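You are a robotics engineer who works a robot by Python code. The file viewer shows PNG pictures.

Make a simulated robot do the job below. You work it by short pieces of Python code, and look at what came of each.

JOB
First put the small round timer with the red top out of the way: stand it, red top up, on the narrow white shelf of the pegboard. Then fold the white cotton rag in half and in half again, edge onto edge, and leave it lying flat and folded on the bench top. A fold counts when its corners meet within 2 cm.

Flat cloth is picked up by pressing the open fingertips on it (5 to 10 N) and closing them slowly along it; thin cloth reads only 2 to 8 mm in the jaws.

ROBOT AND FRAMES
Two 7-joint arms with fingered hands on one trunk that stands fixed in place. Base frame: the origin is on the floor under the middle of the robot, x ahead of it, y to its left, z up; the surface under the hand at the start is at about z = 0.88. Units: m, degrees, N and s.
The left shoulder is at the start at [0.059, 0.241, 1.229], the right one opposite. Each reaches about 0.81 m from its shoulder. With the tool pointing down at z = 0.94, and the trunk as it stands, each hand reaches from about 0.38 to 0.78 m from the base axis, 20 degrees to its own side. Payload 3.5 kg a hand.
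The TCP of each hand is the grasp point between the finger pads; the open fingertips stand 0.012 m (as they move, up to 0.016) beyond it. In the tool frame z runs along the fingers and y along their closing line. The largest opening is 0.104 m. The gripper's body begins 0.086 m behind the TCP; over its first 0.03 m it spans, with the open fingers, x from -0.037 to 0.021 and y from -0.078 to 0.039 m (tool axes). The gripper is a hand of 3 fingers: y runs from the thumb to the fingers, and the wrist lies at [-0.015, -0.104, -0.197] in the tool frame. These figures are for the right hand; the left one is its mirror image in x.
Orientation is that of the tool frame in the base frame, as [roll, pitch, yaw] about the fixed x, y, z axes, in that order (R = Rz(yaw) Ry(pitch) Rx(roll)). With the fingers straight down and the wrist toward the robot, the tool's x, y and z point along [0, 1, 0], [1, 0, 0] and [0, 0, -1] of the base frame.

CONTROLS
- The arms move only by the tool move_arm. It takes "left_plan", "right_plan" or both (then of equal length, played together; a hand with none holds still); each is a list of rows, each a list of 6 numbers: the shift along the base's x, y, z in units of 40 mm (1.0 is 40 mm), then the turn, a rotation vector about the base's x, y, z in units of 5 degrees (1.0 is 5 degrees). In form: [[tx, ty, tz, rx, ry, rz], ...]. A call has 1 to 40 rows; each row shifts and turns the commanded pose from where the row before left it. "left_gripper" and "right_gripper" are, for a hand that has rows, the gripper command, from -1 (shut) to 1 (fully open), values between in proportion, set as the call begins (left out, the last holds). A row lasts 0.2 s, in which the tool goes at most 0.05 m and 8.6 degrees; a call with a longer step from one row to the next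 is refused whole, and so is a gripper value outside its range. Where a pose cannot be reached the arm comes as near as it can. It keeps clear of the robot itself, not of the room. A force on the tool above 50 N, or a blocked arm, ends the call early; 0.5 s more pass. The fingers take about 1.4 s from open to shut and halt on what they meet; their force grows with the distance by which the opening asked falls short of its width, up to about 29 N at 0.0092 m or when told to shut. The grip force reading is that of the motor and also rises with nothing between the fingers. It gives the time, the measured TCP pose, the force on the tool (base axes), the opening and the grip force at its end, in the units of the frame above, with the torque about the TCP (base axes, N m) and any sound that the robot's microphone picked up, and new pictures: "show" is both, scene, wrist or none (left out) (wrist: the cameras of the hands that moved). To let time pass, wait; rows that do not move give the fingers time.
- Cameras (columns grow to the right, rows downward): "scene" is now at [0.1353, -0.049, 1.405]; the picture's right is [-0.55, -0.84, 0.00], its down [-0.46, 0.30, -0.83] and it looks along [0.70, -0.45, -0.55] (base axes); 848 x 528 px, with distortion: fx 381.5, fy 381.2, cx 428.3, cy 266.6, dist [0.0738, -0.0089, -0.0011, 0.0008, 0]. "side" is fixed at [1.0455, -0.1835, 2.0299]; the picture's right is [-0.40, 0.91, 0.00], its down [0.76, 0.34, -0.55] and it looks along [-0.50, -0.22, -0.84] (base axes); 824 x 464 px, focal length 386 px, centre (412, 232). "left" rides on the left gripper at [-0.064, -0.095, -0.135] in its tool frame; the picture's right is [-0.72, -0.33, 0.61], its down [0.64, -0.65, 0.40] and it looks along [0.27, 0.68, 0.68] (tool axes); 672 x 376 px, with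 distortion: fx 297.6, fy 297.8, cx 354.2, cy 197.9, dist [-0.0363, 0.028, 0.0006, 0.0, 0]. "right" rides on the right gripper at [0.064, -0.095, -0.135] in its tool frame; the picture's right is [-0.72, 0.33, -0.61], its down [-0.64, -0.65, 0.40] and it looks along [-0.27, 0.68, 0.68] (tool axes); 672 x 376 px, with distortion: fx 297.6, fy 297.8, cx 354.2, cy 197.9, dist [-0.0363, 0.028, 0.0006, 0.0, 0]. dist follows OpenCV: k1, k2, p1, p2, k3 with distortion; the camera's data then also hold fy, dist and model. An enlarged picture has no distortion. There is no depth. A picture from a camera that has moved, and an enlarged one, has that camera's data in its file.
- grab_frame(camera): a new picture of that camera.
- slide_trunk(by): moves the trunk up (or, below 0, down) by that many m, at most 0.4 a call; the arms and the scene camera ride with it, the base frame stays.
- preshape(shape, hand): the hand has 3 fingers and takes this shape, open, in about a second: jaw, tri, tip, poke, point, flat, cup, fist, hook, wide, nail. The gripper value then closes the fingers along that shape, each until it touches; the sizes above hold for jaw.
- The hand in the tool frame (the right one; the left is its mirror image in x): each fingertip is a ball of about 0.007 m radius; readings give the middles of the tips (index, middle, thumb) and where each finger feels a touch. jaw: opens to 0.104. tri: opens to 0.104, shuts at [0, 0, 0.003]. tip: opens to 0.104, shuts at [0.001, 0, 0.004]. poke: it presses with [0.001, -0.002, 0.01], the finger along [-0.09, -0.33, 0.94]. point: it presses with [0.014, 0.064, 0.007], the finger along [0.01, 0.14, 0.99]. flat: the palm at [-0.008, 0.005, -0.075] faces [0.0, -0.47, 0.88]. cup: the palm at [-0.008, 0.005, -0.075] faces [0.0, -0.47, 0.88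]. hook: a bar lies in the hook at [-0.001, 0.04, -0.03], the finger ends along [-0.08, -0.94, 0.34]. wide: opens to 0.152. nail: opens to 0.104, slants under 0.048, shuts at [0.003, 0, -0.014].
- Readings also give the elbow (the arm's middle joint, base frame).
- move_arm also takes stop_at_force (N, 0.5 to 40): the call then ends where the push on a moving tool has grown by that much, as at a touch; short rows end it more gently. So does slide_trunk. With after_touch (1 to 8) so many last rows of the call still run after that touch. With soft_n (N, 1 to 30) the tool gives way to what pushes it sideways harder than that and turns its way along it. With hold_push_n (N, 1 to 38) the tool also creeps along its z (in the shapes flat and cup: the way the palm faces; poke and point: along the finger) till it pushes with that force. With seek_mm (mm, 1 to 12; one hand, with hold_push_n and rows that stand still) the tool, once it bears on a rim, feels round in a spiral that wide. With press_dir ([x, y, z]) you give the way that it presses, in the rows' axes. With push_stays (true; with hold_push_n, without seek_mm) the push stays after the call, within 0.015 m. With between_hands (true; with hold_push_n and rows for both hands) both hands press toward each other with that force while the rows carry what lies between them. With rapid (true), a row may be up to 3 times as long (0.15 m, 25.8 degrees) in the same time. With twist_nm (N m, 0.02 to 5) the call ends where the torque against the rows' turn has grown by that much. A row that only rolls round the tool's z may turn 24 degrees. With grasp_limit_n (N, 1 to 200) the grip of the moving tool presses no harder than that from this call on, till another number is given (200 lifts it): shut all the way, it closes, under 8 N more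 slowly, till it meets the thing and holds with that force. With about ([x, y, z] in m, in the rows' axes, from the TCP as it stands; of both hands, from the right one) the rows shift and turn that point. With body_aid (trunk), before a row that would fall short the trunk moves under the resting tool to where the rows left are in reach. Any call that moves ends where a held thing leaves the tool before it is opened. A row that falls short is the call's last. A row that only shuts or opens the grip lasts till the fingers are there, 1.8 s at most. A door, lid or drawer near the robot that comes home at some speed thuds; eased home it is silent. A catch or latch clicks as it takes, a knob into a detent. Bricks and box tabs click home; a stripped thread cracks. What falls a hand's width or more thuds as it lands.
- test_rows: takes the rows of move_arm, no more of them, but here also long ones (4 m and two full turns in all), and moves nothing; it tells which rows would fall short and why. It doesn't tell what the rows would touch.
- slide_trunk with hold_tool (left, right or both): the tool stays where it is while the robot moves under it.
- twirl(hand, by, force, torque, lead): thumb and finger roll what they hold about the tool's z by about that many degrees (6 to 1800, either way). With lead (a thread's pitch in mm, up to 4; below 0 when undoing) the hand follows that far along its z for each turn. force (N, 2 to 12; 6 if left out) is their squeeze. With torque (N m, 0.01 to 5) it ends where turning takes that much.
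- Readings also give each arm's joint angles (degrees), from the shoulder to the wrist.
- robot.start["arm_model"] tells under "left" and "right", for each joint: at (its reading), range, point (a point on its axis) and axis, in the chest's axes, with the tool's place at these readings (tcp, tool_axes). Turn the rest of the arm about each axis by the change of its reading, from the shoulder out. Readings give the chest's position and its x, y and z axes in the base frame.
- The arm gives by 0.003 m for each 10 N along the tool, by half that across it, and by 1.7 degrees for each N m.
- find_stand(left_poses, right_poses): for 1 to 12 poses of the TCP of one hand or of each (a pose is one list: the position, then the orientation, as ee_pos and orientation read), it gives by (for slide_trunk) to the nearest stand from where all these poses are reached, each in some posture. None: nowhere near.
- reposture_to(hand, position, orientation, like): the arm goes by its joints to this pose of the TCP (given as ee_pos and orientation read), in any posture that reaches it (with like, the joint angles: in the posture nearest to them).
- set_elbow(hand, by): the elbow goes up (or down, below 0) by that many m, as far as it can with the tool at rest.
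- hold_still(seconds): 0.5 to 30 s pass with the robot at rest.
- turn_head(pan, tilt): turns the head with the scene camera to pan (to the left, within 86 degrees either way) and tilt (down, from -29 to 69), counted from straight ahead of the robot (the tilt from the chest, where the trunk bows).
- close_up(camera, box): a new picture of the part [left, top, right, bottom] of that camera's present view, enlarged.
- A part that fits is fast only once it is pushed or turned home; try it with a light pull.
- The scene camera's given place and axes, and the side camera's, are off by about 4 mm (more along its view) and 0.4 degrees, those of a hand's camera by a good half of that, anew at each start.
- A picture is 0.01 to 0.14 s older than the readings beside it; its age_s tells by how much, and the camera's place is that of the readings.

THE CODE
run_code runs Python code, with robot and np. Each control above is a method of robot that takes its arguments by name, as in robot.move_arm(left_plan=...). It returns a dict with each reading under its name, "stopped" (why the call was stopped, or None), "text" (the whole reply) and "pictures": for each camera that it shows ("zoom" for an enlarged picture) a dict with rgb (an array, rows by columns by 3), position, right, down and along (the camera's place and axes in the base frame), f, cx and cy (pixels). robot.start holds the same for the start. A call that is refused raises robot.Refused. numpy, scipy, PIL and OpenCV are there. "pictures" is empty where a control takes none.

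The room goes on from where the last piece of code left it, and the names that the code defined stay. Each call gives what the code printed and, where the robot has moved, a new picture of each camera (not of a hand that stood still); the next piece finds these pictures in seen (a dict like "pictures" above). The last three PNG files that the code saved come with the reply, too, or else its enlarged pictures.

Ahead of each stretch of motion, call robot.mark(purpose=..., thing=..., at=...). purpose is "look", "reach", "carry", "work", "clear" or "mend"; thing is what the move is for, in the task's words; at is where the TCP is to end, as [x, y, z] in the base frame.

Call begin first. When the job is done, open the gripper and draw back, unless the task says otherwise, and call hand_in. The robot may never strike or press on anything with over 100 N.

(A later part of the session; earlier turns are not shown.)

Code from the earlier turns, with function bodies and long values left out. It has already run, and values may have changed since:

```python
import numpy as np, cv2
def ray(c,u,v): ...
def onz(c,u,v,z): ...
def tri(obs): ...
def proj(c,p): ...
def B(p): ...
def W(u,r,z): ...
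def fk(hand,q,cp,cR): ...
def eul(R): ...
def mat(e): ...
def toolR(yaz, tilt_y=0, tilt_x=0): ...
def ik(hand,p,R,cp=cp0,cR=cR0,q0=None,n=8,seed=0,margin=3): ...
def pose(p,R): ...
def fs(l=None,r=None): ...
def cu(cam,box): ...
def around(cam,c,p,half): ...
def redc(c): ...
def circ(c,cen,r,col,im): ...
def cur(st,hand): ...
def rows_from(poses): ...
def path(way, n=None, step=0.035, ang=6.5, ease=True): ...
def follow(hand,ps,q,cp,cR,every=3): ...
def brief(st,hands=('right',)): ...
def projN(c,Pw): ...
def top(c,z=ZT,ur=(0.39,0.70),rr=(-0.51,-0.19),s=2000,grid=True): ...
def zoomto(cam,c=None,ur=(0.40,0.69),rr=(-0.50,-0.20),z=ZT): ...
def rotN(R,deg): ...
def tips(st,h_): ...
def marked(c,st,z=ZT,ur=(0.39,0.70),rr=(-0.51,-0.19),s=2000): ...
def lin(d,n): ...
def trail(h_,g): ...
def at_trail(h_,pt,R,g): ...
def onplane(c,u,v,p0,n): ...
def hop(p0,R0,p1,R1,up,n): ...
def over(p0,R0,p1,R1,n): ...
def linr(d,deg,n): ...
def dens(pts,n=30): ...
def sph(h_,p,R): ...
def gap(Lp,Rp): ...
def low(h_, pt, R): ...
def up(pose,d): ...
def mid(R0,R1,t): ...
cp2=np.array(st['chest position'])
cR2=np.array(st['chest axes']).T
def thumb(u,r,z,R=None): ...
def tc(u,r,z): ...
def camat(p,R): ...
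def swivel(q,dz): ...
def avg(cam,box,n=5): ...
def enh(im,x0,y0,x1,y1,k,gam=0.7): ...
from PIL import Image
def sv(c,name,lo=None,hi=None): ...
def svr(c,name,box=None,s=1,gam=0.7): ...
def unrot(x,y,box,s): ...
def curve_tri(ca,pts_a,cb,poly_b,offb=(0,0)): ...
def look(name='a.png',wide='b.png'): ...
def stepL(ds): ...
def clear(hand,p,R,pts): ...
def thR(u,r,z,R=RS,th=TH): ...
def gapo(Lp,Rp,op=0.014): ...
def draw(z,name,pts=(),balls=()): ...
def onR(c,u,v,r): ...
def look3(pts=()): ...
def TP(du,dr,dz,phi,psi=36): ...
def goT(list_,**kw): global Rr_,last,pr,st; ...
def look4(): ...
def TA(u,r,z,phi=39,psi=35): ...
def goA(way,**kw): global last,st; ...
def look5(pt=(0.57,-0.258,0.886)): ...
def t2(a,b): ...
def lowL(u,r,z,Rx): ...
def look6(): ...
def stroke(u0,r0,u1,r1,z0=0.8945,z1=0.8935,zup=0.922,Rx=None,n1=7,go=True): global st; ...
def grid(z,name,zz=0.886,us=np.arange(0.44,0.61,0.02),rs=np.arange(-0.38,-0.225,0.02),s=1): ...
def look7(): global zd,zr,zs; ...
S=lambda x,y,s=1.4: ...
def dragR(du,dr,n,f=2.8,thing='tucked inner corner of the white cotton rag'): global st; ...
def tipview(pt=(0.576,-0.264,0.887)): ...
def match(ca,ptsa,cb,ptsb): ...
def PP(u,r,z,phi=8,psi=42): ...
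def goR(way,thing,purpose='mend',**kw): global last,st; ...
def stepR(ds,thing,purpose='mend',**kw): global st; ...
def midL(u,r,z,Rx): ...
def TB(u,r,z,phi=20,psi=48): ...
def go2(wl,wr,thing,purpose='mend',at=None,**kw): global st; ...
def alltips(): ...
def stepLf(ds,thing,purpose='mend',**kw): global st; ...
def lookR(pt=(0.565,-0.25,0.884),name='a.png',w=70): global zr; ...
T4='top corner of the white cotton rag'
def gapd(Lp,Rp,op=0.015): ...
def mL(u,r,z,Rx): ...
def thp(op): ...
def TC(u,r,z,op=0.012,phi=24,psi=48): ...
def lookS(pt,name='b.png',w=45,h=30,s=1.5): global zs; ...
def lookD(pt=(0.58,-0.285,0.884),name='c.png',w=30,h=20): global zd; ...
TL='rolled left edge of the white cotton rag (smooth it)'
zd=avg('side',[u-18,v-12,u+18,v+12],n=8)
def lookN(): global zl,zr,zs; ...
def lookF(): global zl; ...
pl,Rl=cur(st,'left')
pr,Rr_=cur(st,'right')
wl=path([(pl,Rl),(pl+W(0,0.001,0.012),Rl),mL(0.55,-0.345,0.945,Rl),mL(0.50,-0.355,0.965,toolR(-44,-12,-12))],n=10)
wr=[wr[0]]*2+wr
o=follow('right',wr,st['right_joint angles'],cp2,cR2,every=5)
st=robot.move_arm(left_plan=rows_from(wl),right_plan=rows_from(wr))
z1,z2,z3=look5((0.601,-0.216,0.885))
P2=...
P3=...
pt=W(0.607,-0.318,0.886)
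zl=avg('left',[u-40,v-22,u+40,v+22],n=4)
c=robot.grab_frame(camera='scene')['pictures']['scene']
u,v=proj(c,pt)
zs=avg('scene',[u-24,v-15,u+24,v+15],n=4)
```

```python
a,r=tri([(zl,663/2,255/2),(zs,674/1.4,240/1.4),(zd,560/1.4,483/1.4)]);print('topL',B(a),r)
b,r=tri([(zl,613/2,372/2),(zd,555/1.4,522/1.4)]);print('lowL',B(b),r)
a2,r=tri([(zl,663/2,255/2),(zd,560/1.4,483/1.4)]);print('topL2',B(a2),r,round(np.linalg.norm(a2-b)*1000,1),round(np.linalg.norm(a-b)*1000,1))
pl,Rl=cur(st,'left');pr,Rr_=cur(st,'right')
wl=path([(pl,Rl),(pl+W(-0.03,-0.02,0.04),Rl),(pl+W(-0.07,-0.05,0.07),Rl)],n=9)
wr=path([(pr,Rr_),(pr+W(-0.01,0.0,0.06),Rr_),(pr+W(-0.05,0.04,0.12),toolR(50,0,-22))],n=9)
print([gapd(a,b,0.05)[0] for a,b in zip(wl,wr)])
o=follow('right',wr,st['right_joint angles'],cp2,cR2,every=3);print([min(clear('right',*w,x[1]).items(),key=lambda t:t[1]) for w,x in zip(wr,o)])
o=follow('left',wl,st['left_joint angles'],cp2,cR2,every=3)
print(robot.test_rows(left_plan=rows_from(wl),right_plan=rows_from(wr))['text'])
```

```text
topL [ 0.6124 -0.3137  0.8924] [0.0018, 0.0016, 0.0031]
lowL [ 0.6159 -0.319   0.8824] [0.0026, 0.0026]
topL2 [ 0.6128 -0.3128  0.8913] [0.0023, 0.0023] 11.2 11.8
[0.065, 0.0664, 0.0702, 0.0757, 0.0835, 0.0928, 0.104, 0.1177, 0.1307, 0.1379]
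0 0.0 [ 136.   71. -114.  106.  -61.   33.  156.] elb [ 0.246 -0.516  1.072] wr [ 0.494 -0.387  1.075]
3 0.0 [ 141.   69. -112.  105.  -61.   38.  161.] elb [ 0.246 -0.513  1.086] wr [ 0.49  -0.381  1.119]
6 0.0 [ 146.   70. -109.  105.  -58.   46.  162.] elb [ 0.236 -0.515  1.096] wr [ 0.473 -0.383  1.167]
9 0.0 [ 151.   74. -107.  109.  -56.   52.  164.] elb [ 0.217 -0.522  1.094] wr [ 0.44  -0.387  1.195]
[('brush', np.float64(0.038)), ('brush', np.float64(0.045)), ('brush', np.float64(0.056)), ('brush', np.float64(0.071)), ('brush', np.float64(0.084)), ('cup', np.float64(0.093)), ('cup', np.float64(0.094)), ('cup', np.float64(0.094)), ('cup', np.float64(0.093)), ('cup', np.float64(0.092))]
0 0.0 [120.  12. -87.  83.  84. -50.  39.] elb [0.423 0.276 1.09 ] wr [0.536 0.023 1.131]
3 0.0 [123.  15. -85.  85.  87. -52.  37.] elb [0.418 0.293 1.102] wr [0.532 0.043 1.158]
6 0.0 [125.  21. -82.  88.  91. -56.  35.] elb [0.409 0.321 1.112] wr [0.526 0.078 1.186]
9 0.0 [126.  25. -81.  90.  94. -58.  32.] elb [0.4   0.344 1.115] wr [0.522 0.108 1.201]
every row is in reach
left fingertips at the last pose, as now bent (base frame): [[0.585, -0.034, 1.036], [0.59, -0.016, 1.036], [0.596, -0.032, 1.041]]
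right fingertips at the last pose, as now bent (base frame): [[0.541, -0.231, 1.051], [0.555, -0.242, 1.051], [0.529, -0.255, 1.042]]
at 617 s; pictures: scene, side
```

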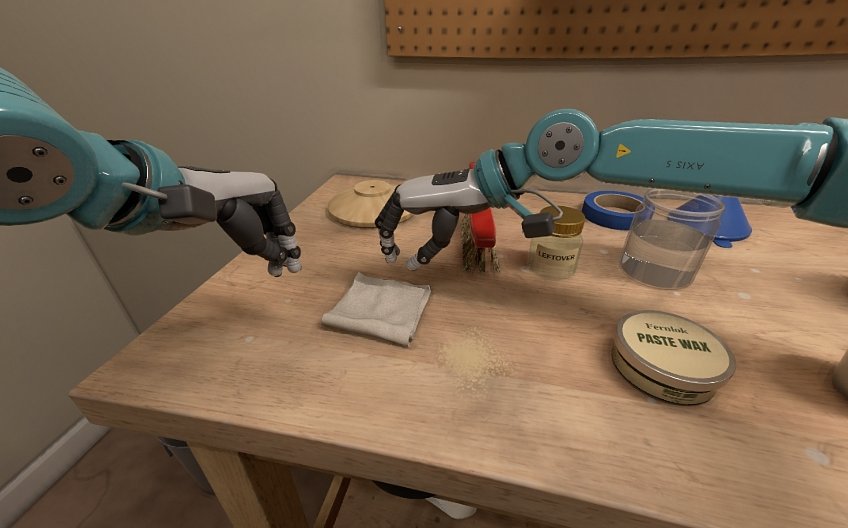

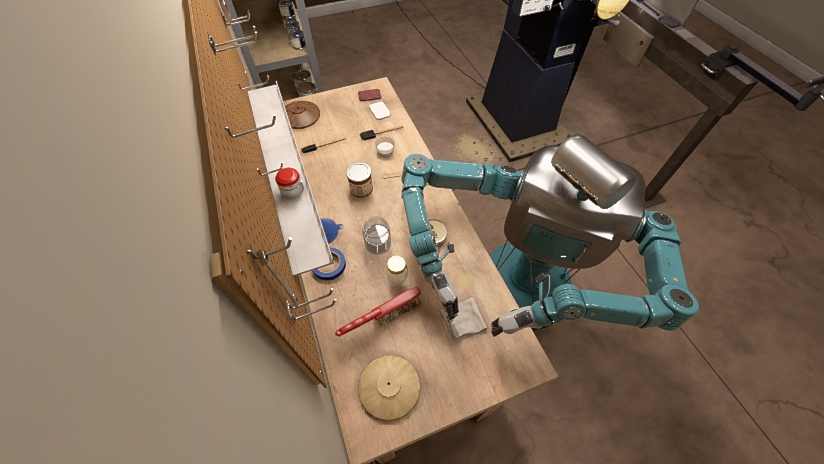

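```python
c=robot.grab_frame(camera='side')['pictures']['side']
Us=[B(onz(c,322,240,z))[0] for z in (1.1,1.2,1.3,1.4)];print(Us)
assert min(Us)>0.70
robot.mark(purpose='clear',thing='white cotton rag',at=[float(x) for x in wr[-1][0]])
st=robot.move_arm(left_plan=rows_from(wl),right_plan=rows_from(wr),left_gripper=1,right_gripper=1,grasp_limit_n=200);brief(st,('left','right'))
lookS((0.555,-0.265,0.884),w=75,h=47,s=1.6);lookD((0.56,-0.265,0.884),w=38,h=28)
c=robot.grab_frame(camera='side')['pictures']['side'];zt=avg('side',[240,140,350,240],n=3);draw(zt,'a.png')
```

```text
[np.float64(0.8967236364673262), np.float64(0.8937459611915912), np.float64(0.8907682859158563), np.float64(0.8877906106401212)]
t 621.6 stopped None
left {'ee_pos': [0.5897, -0.03, 1.0389], 'orientation': [167.8, 12.3, 46.2], 'ft_force': [0.4, 0.8, -0.1], 'grip_width': 0.0986, 'gripper_force': 0.0, 'fingertips': [[-0.0053, 0.058, 0.0025], [0.0105, 0.0586, 0.0039], [0.0, -0.058, 0.0009]], 'joint angles': [124.5, 25.2, -80.7, 90.2, 93.0, -57.5, 32.5], 'elbow': [0.3984, 0.3446, 1.1186]}
right {'ee_pos': [0.5382, -0.2473, 1.0496], 'orientation': [158.2, 0.0, 139.8], 'ft_force': [-0.8, -0.7, 0.6], 'grip_width': 0.0961, 'gripper_force': 0.0, 'fingertips': [[0.0064, 0.0575, 0.0029], [-0.0108, 0.0593, 0.0044], [0.0003, -0.059, 0.002]], 'joint angles': [148.4, 74.1, -105.5, 109.8, -57.6, 51.1, 164.8], 'elbow': [0.2145, -0.5222, 1.0942]}
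at 625 s; pictures: scene, right, left, side, b.png, c.png, a.png
```

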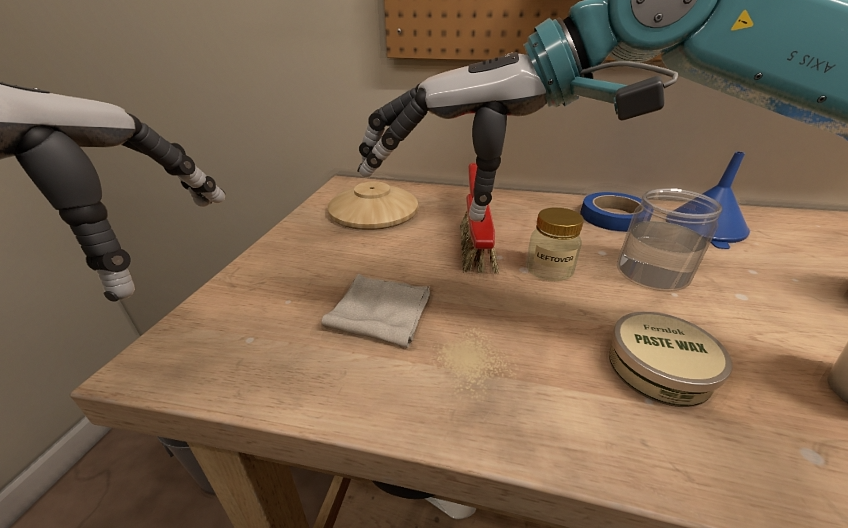

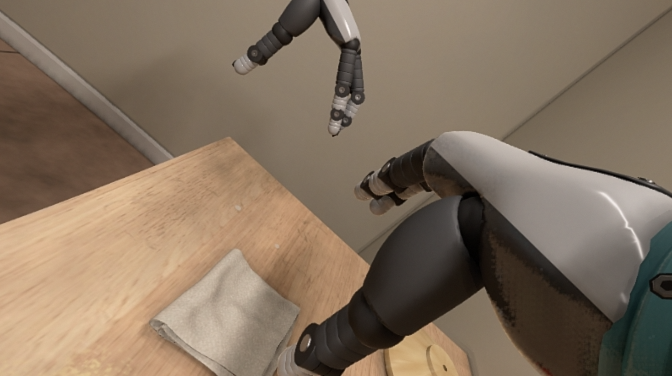

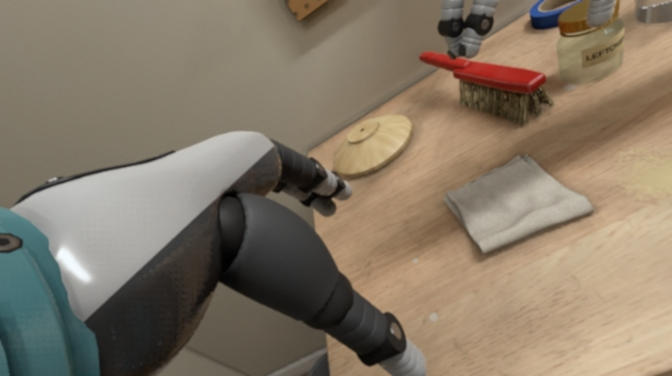

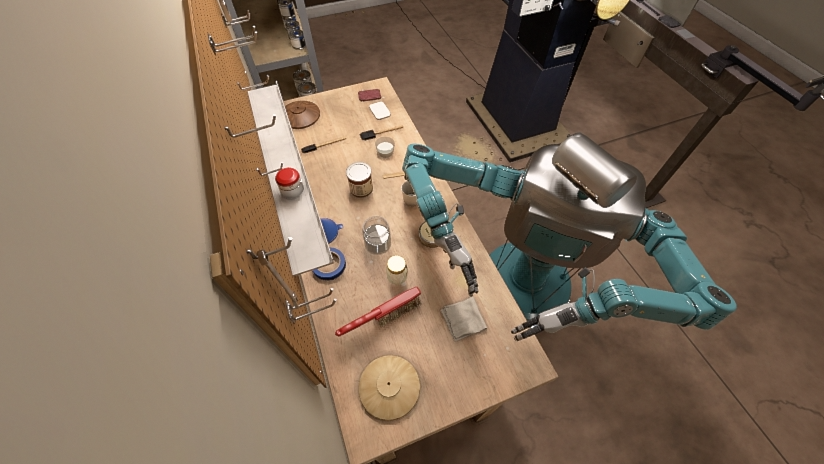

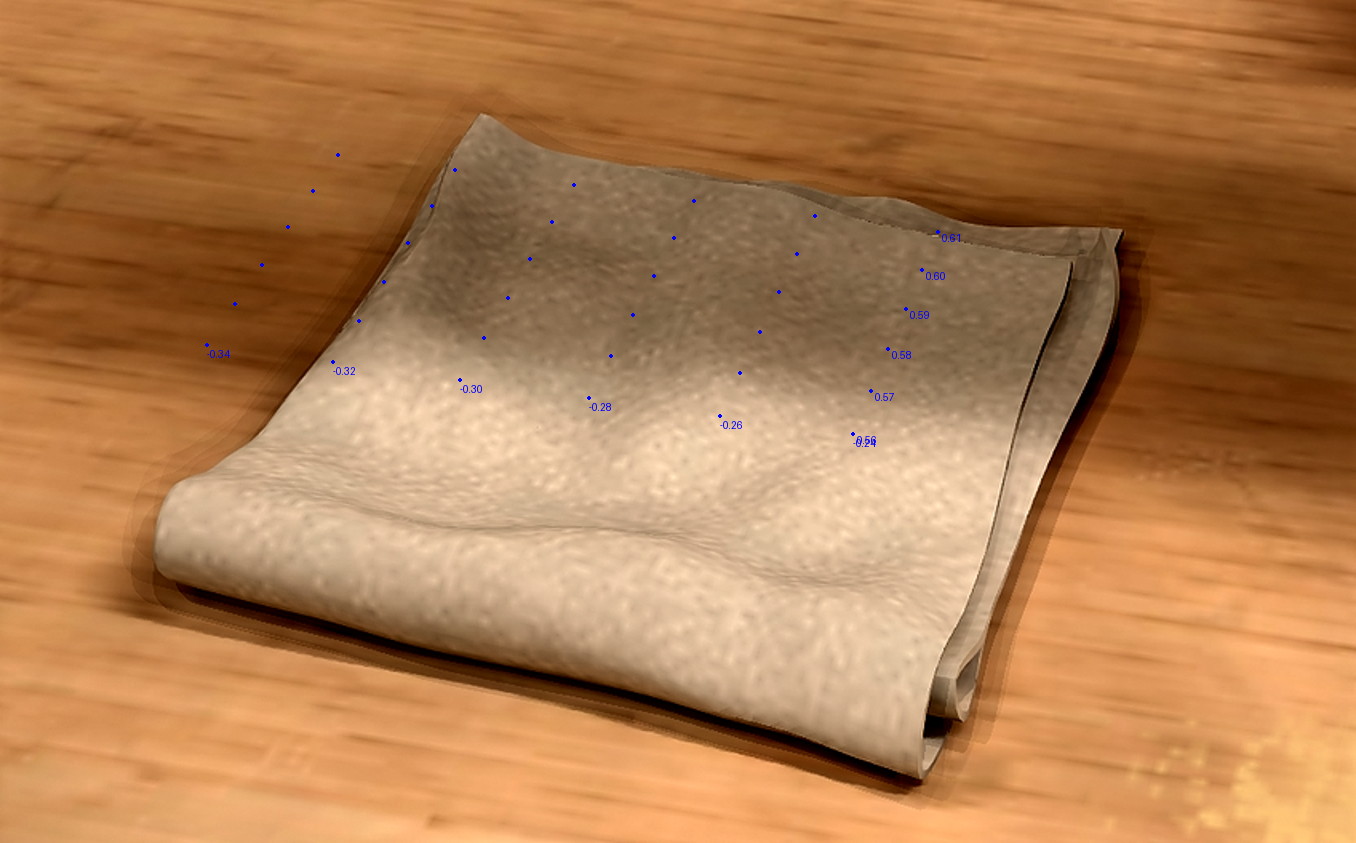

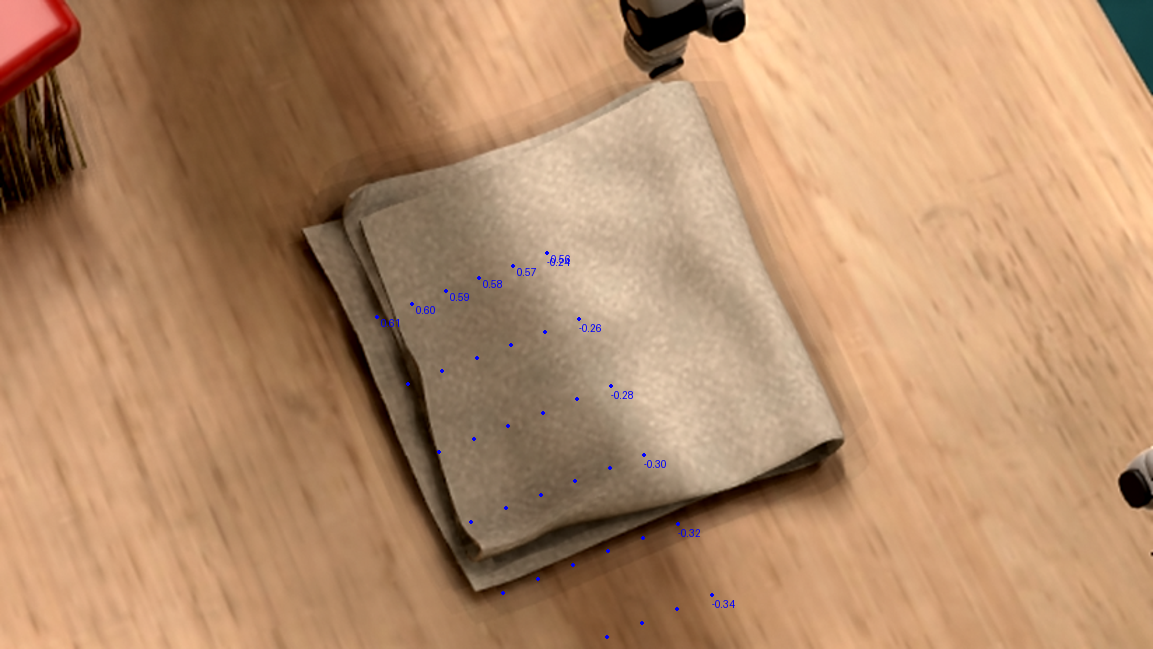

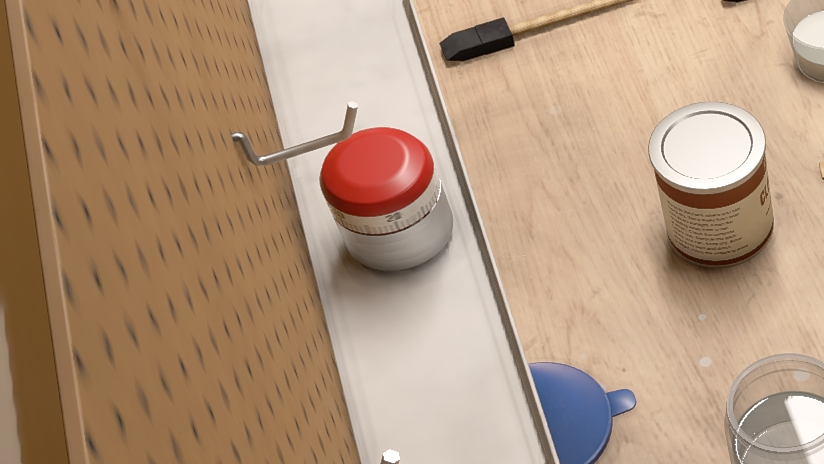

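```python
pt=W(0.605,-0.213,0.886)
c=robot.grab_frame(camera='side')['pictures']['side'];u,v=proj(c,pt);zd=avg('side',[u-11,v-6.2,u+11,v+6.2],n=8);grid(zd,'c.png',us=[0.59,0.6,0.61,0.62],rs=[-0.22,-0.21,-0.20],zz=0.8825,s=1.3)
c=robot.grab_frame(camera='scene')['pictures']['scene'];u,v=proj(c,pt);zs=avg('scene',[u-20,v-12,u+20,v+12],n=6);grid(zs,'b.png',us=[0.59,0.6,0.61,0.62],rs=[-0.22,-0.21,-0.20],zz=0.8825,s=1.3)
s0=robot.start['pictures']['side']['rgb'][60:440,220:570];s1=robot.grab_frame(camera='side')['pictures']['side']['rgb'][60:440,220:570]
Image.fromarray(np.hstack([s0,s1]).astype(np.uint8)).resize((1400,760),Image.BICUBIC).save('a.png')
```

```text
at 631 s; pictures: c.png, b.png, a.png
```

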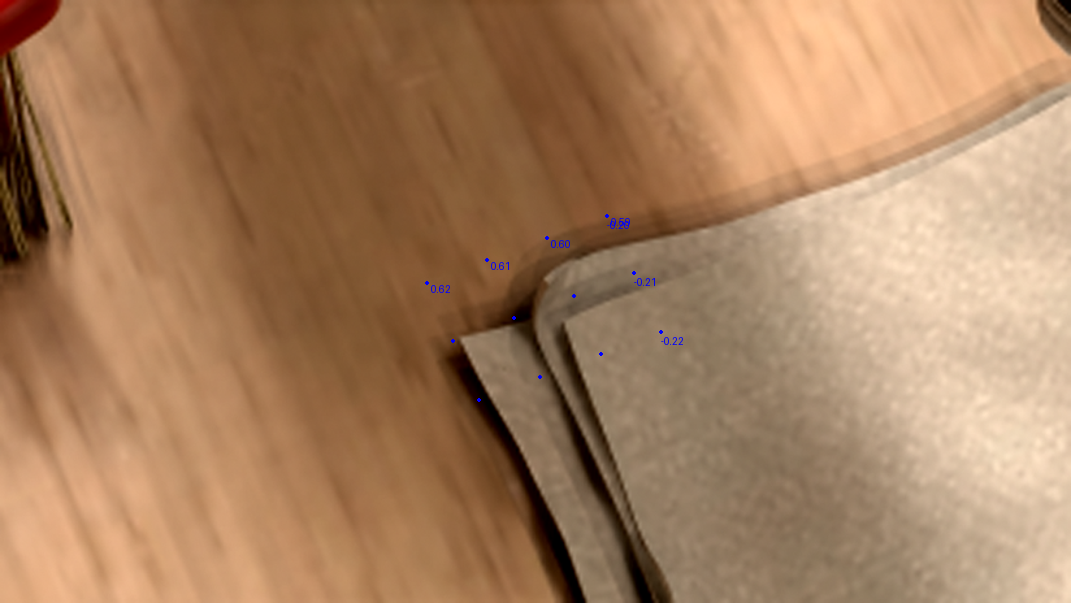

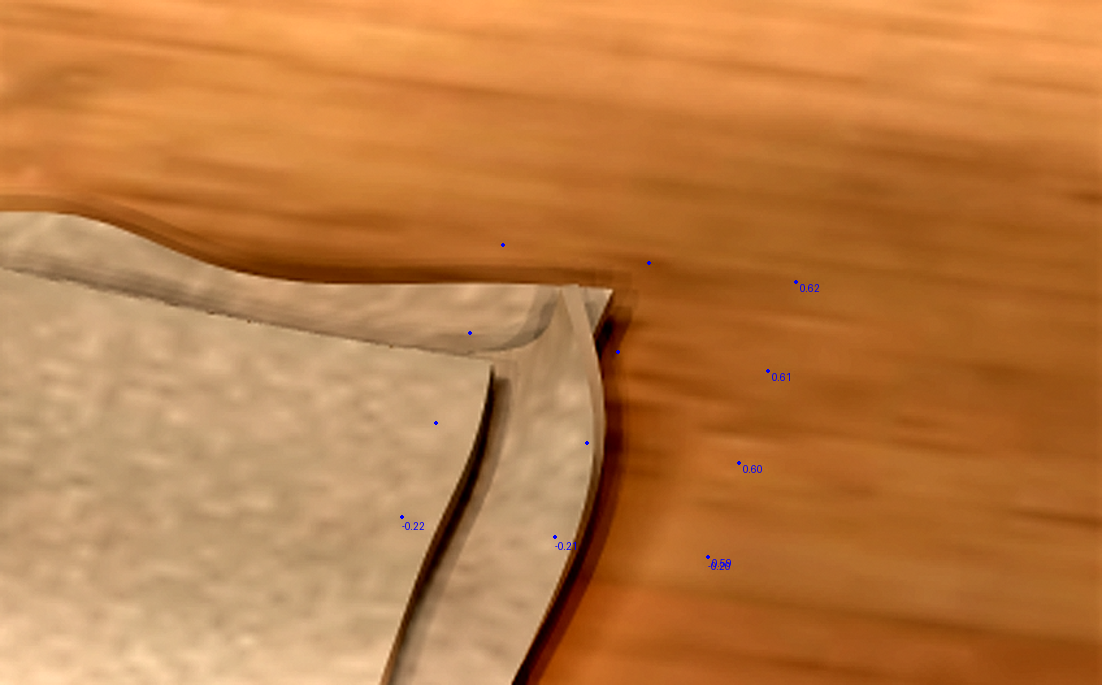

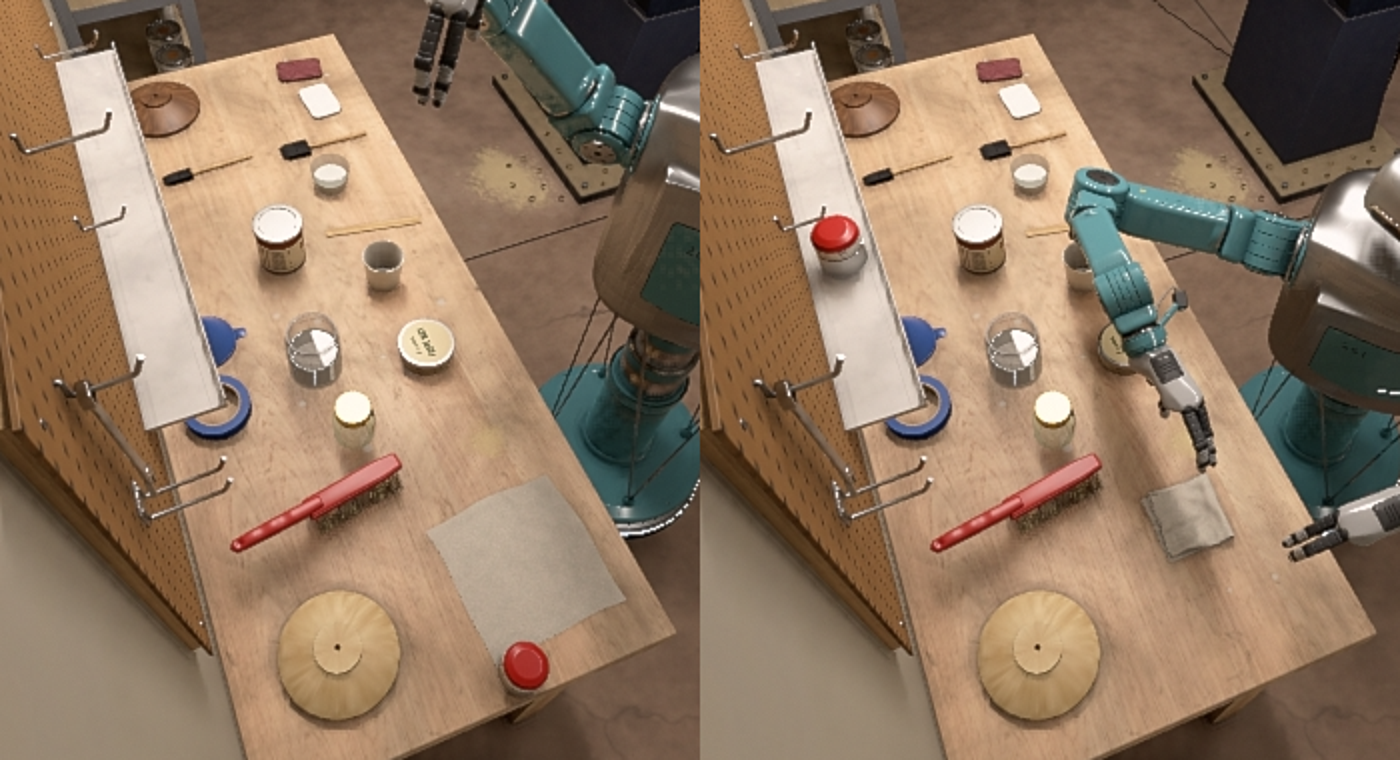

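```python
Q={2:tri([(zd,461/1.3,340/1.3),(zs,611/1.3,292/1.3)]),3:tri([(zd,546/1.3,280/1.3),(zs,570/1.3,287/1.3)]),4:tri([(zd,566/1.3,323/1.3),(zs,492/1.3,363/1.3)])}
for k in Q: print(k,B(Q[k][0]),Q[k][1])
print([(a,b,round(np.linalg.norm(Q[a][0]-Q[b][0])*1000,1)) for a,b in [(2,3),(2,4),(3,4)]])
```

```text
2 [ 0.6182 -0.2111  0.8816] [0.0011, 0.0011]
3 [ 0.6047 -0.2108  0.892 ] [0.0014, 0.0014]
4 [ 0.6033 -0.2159  0.886 ] [0.0012, 0.0012]
[(2, 3, np.float64(17.1)), (2, 4, np.float64(16.3)), (3, 4, np.float64(8.0))]
at 631 s; pictures: none, as the robot has not moved
```

Request:
hand_in()

```text
Handed in.
```

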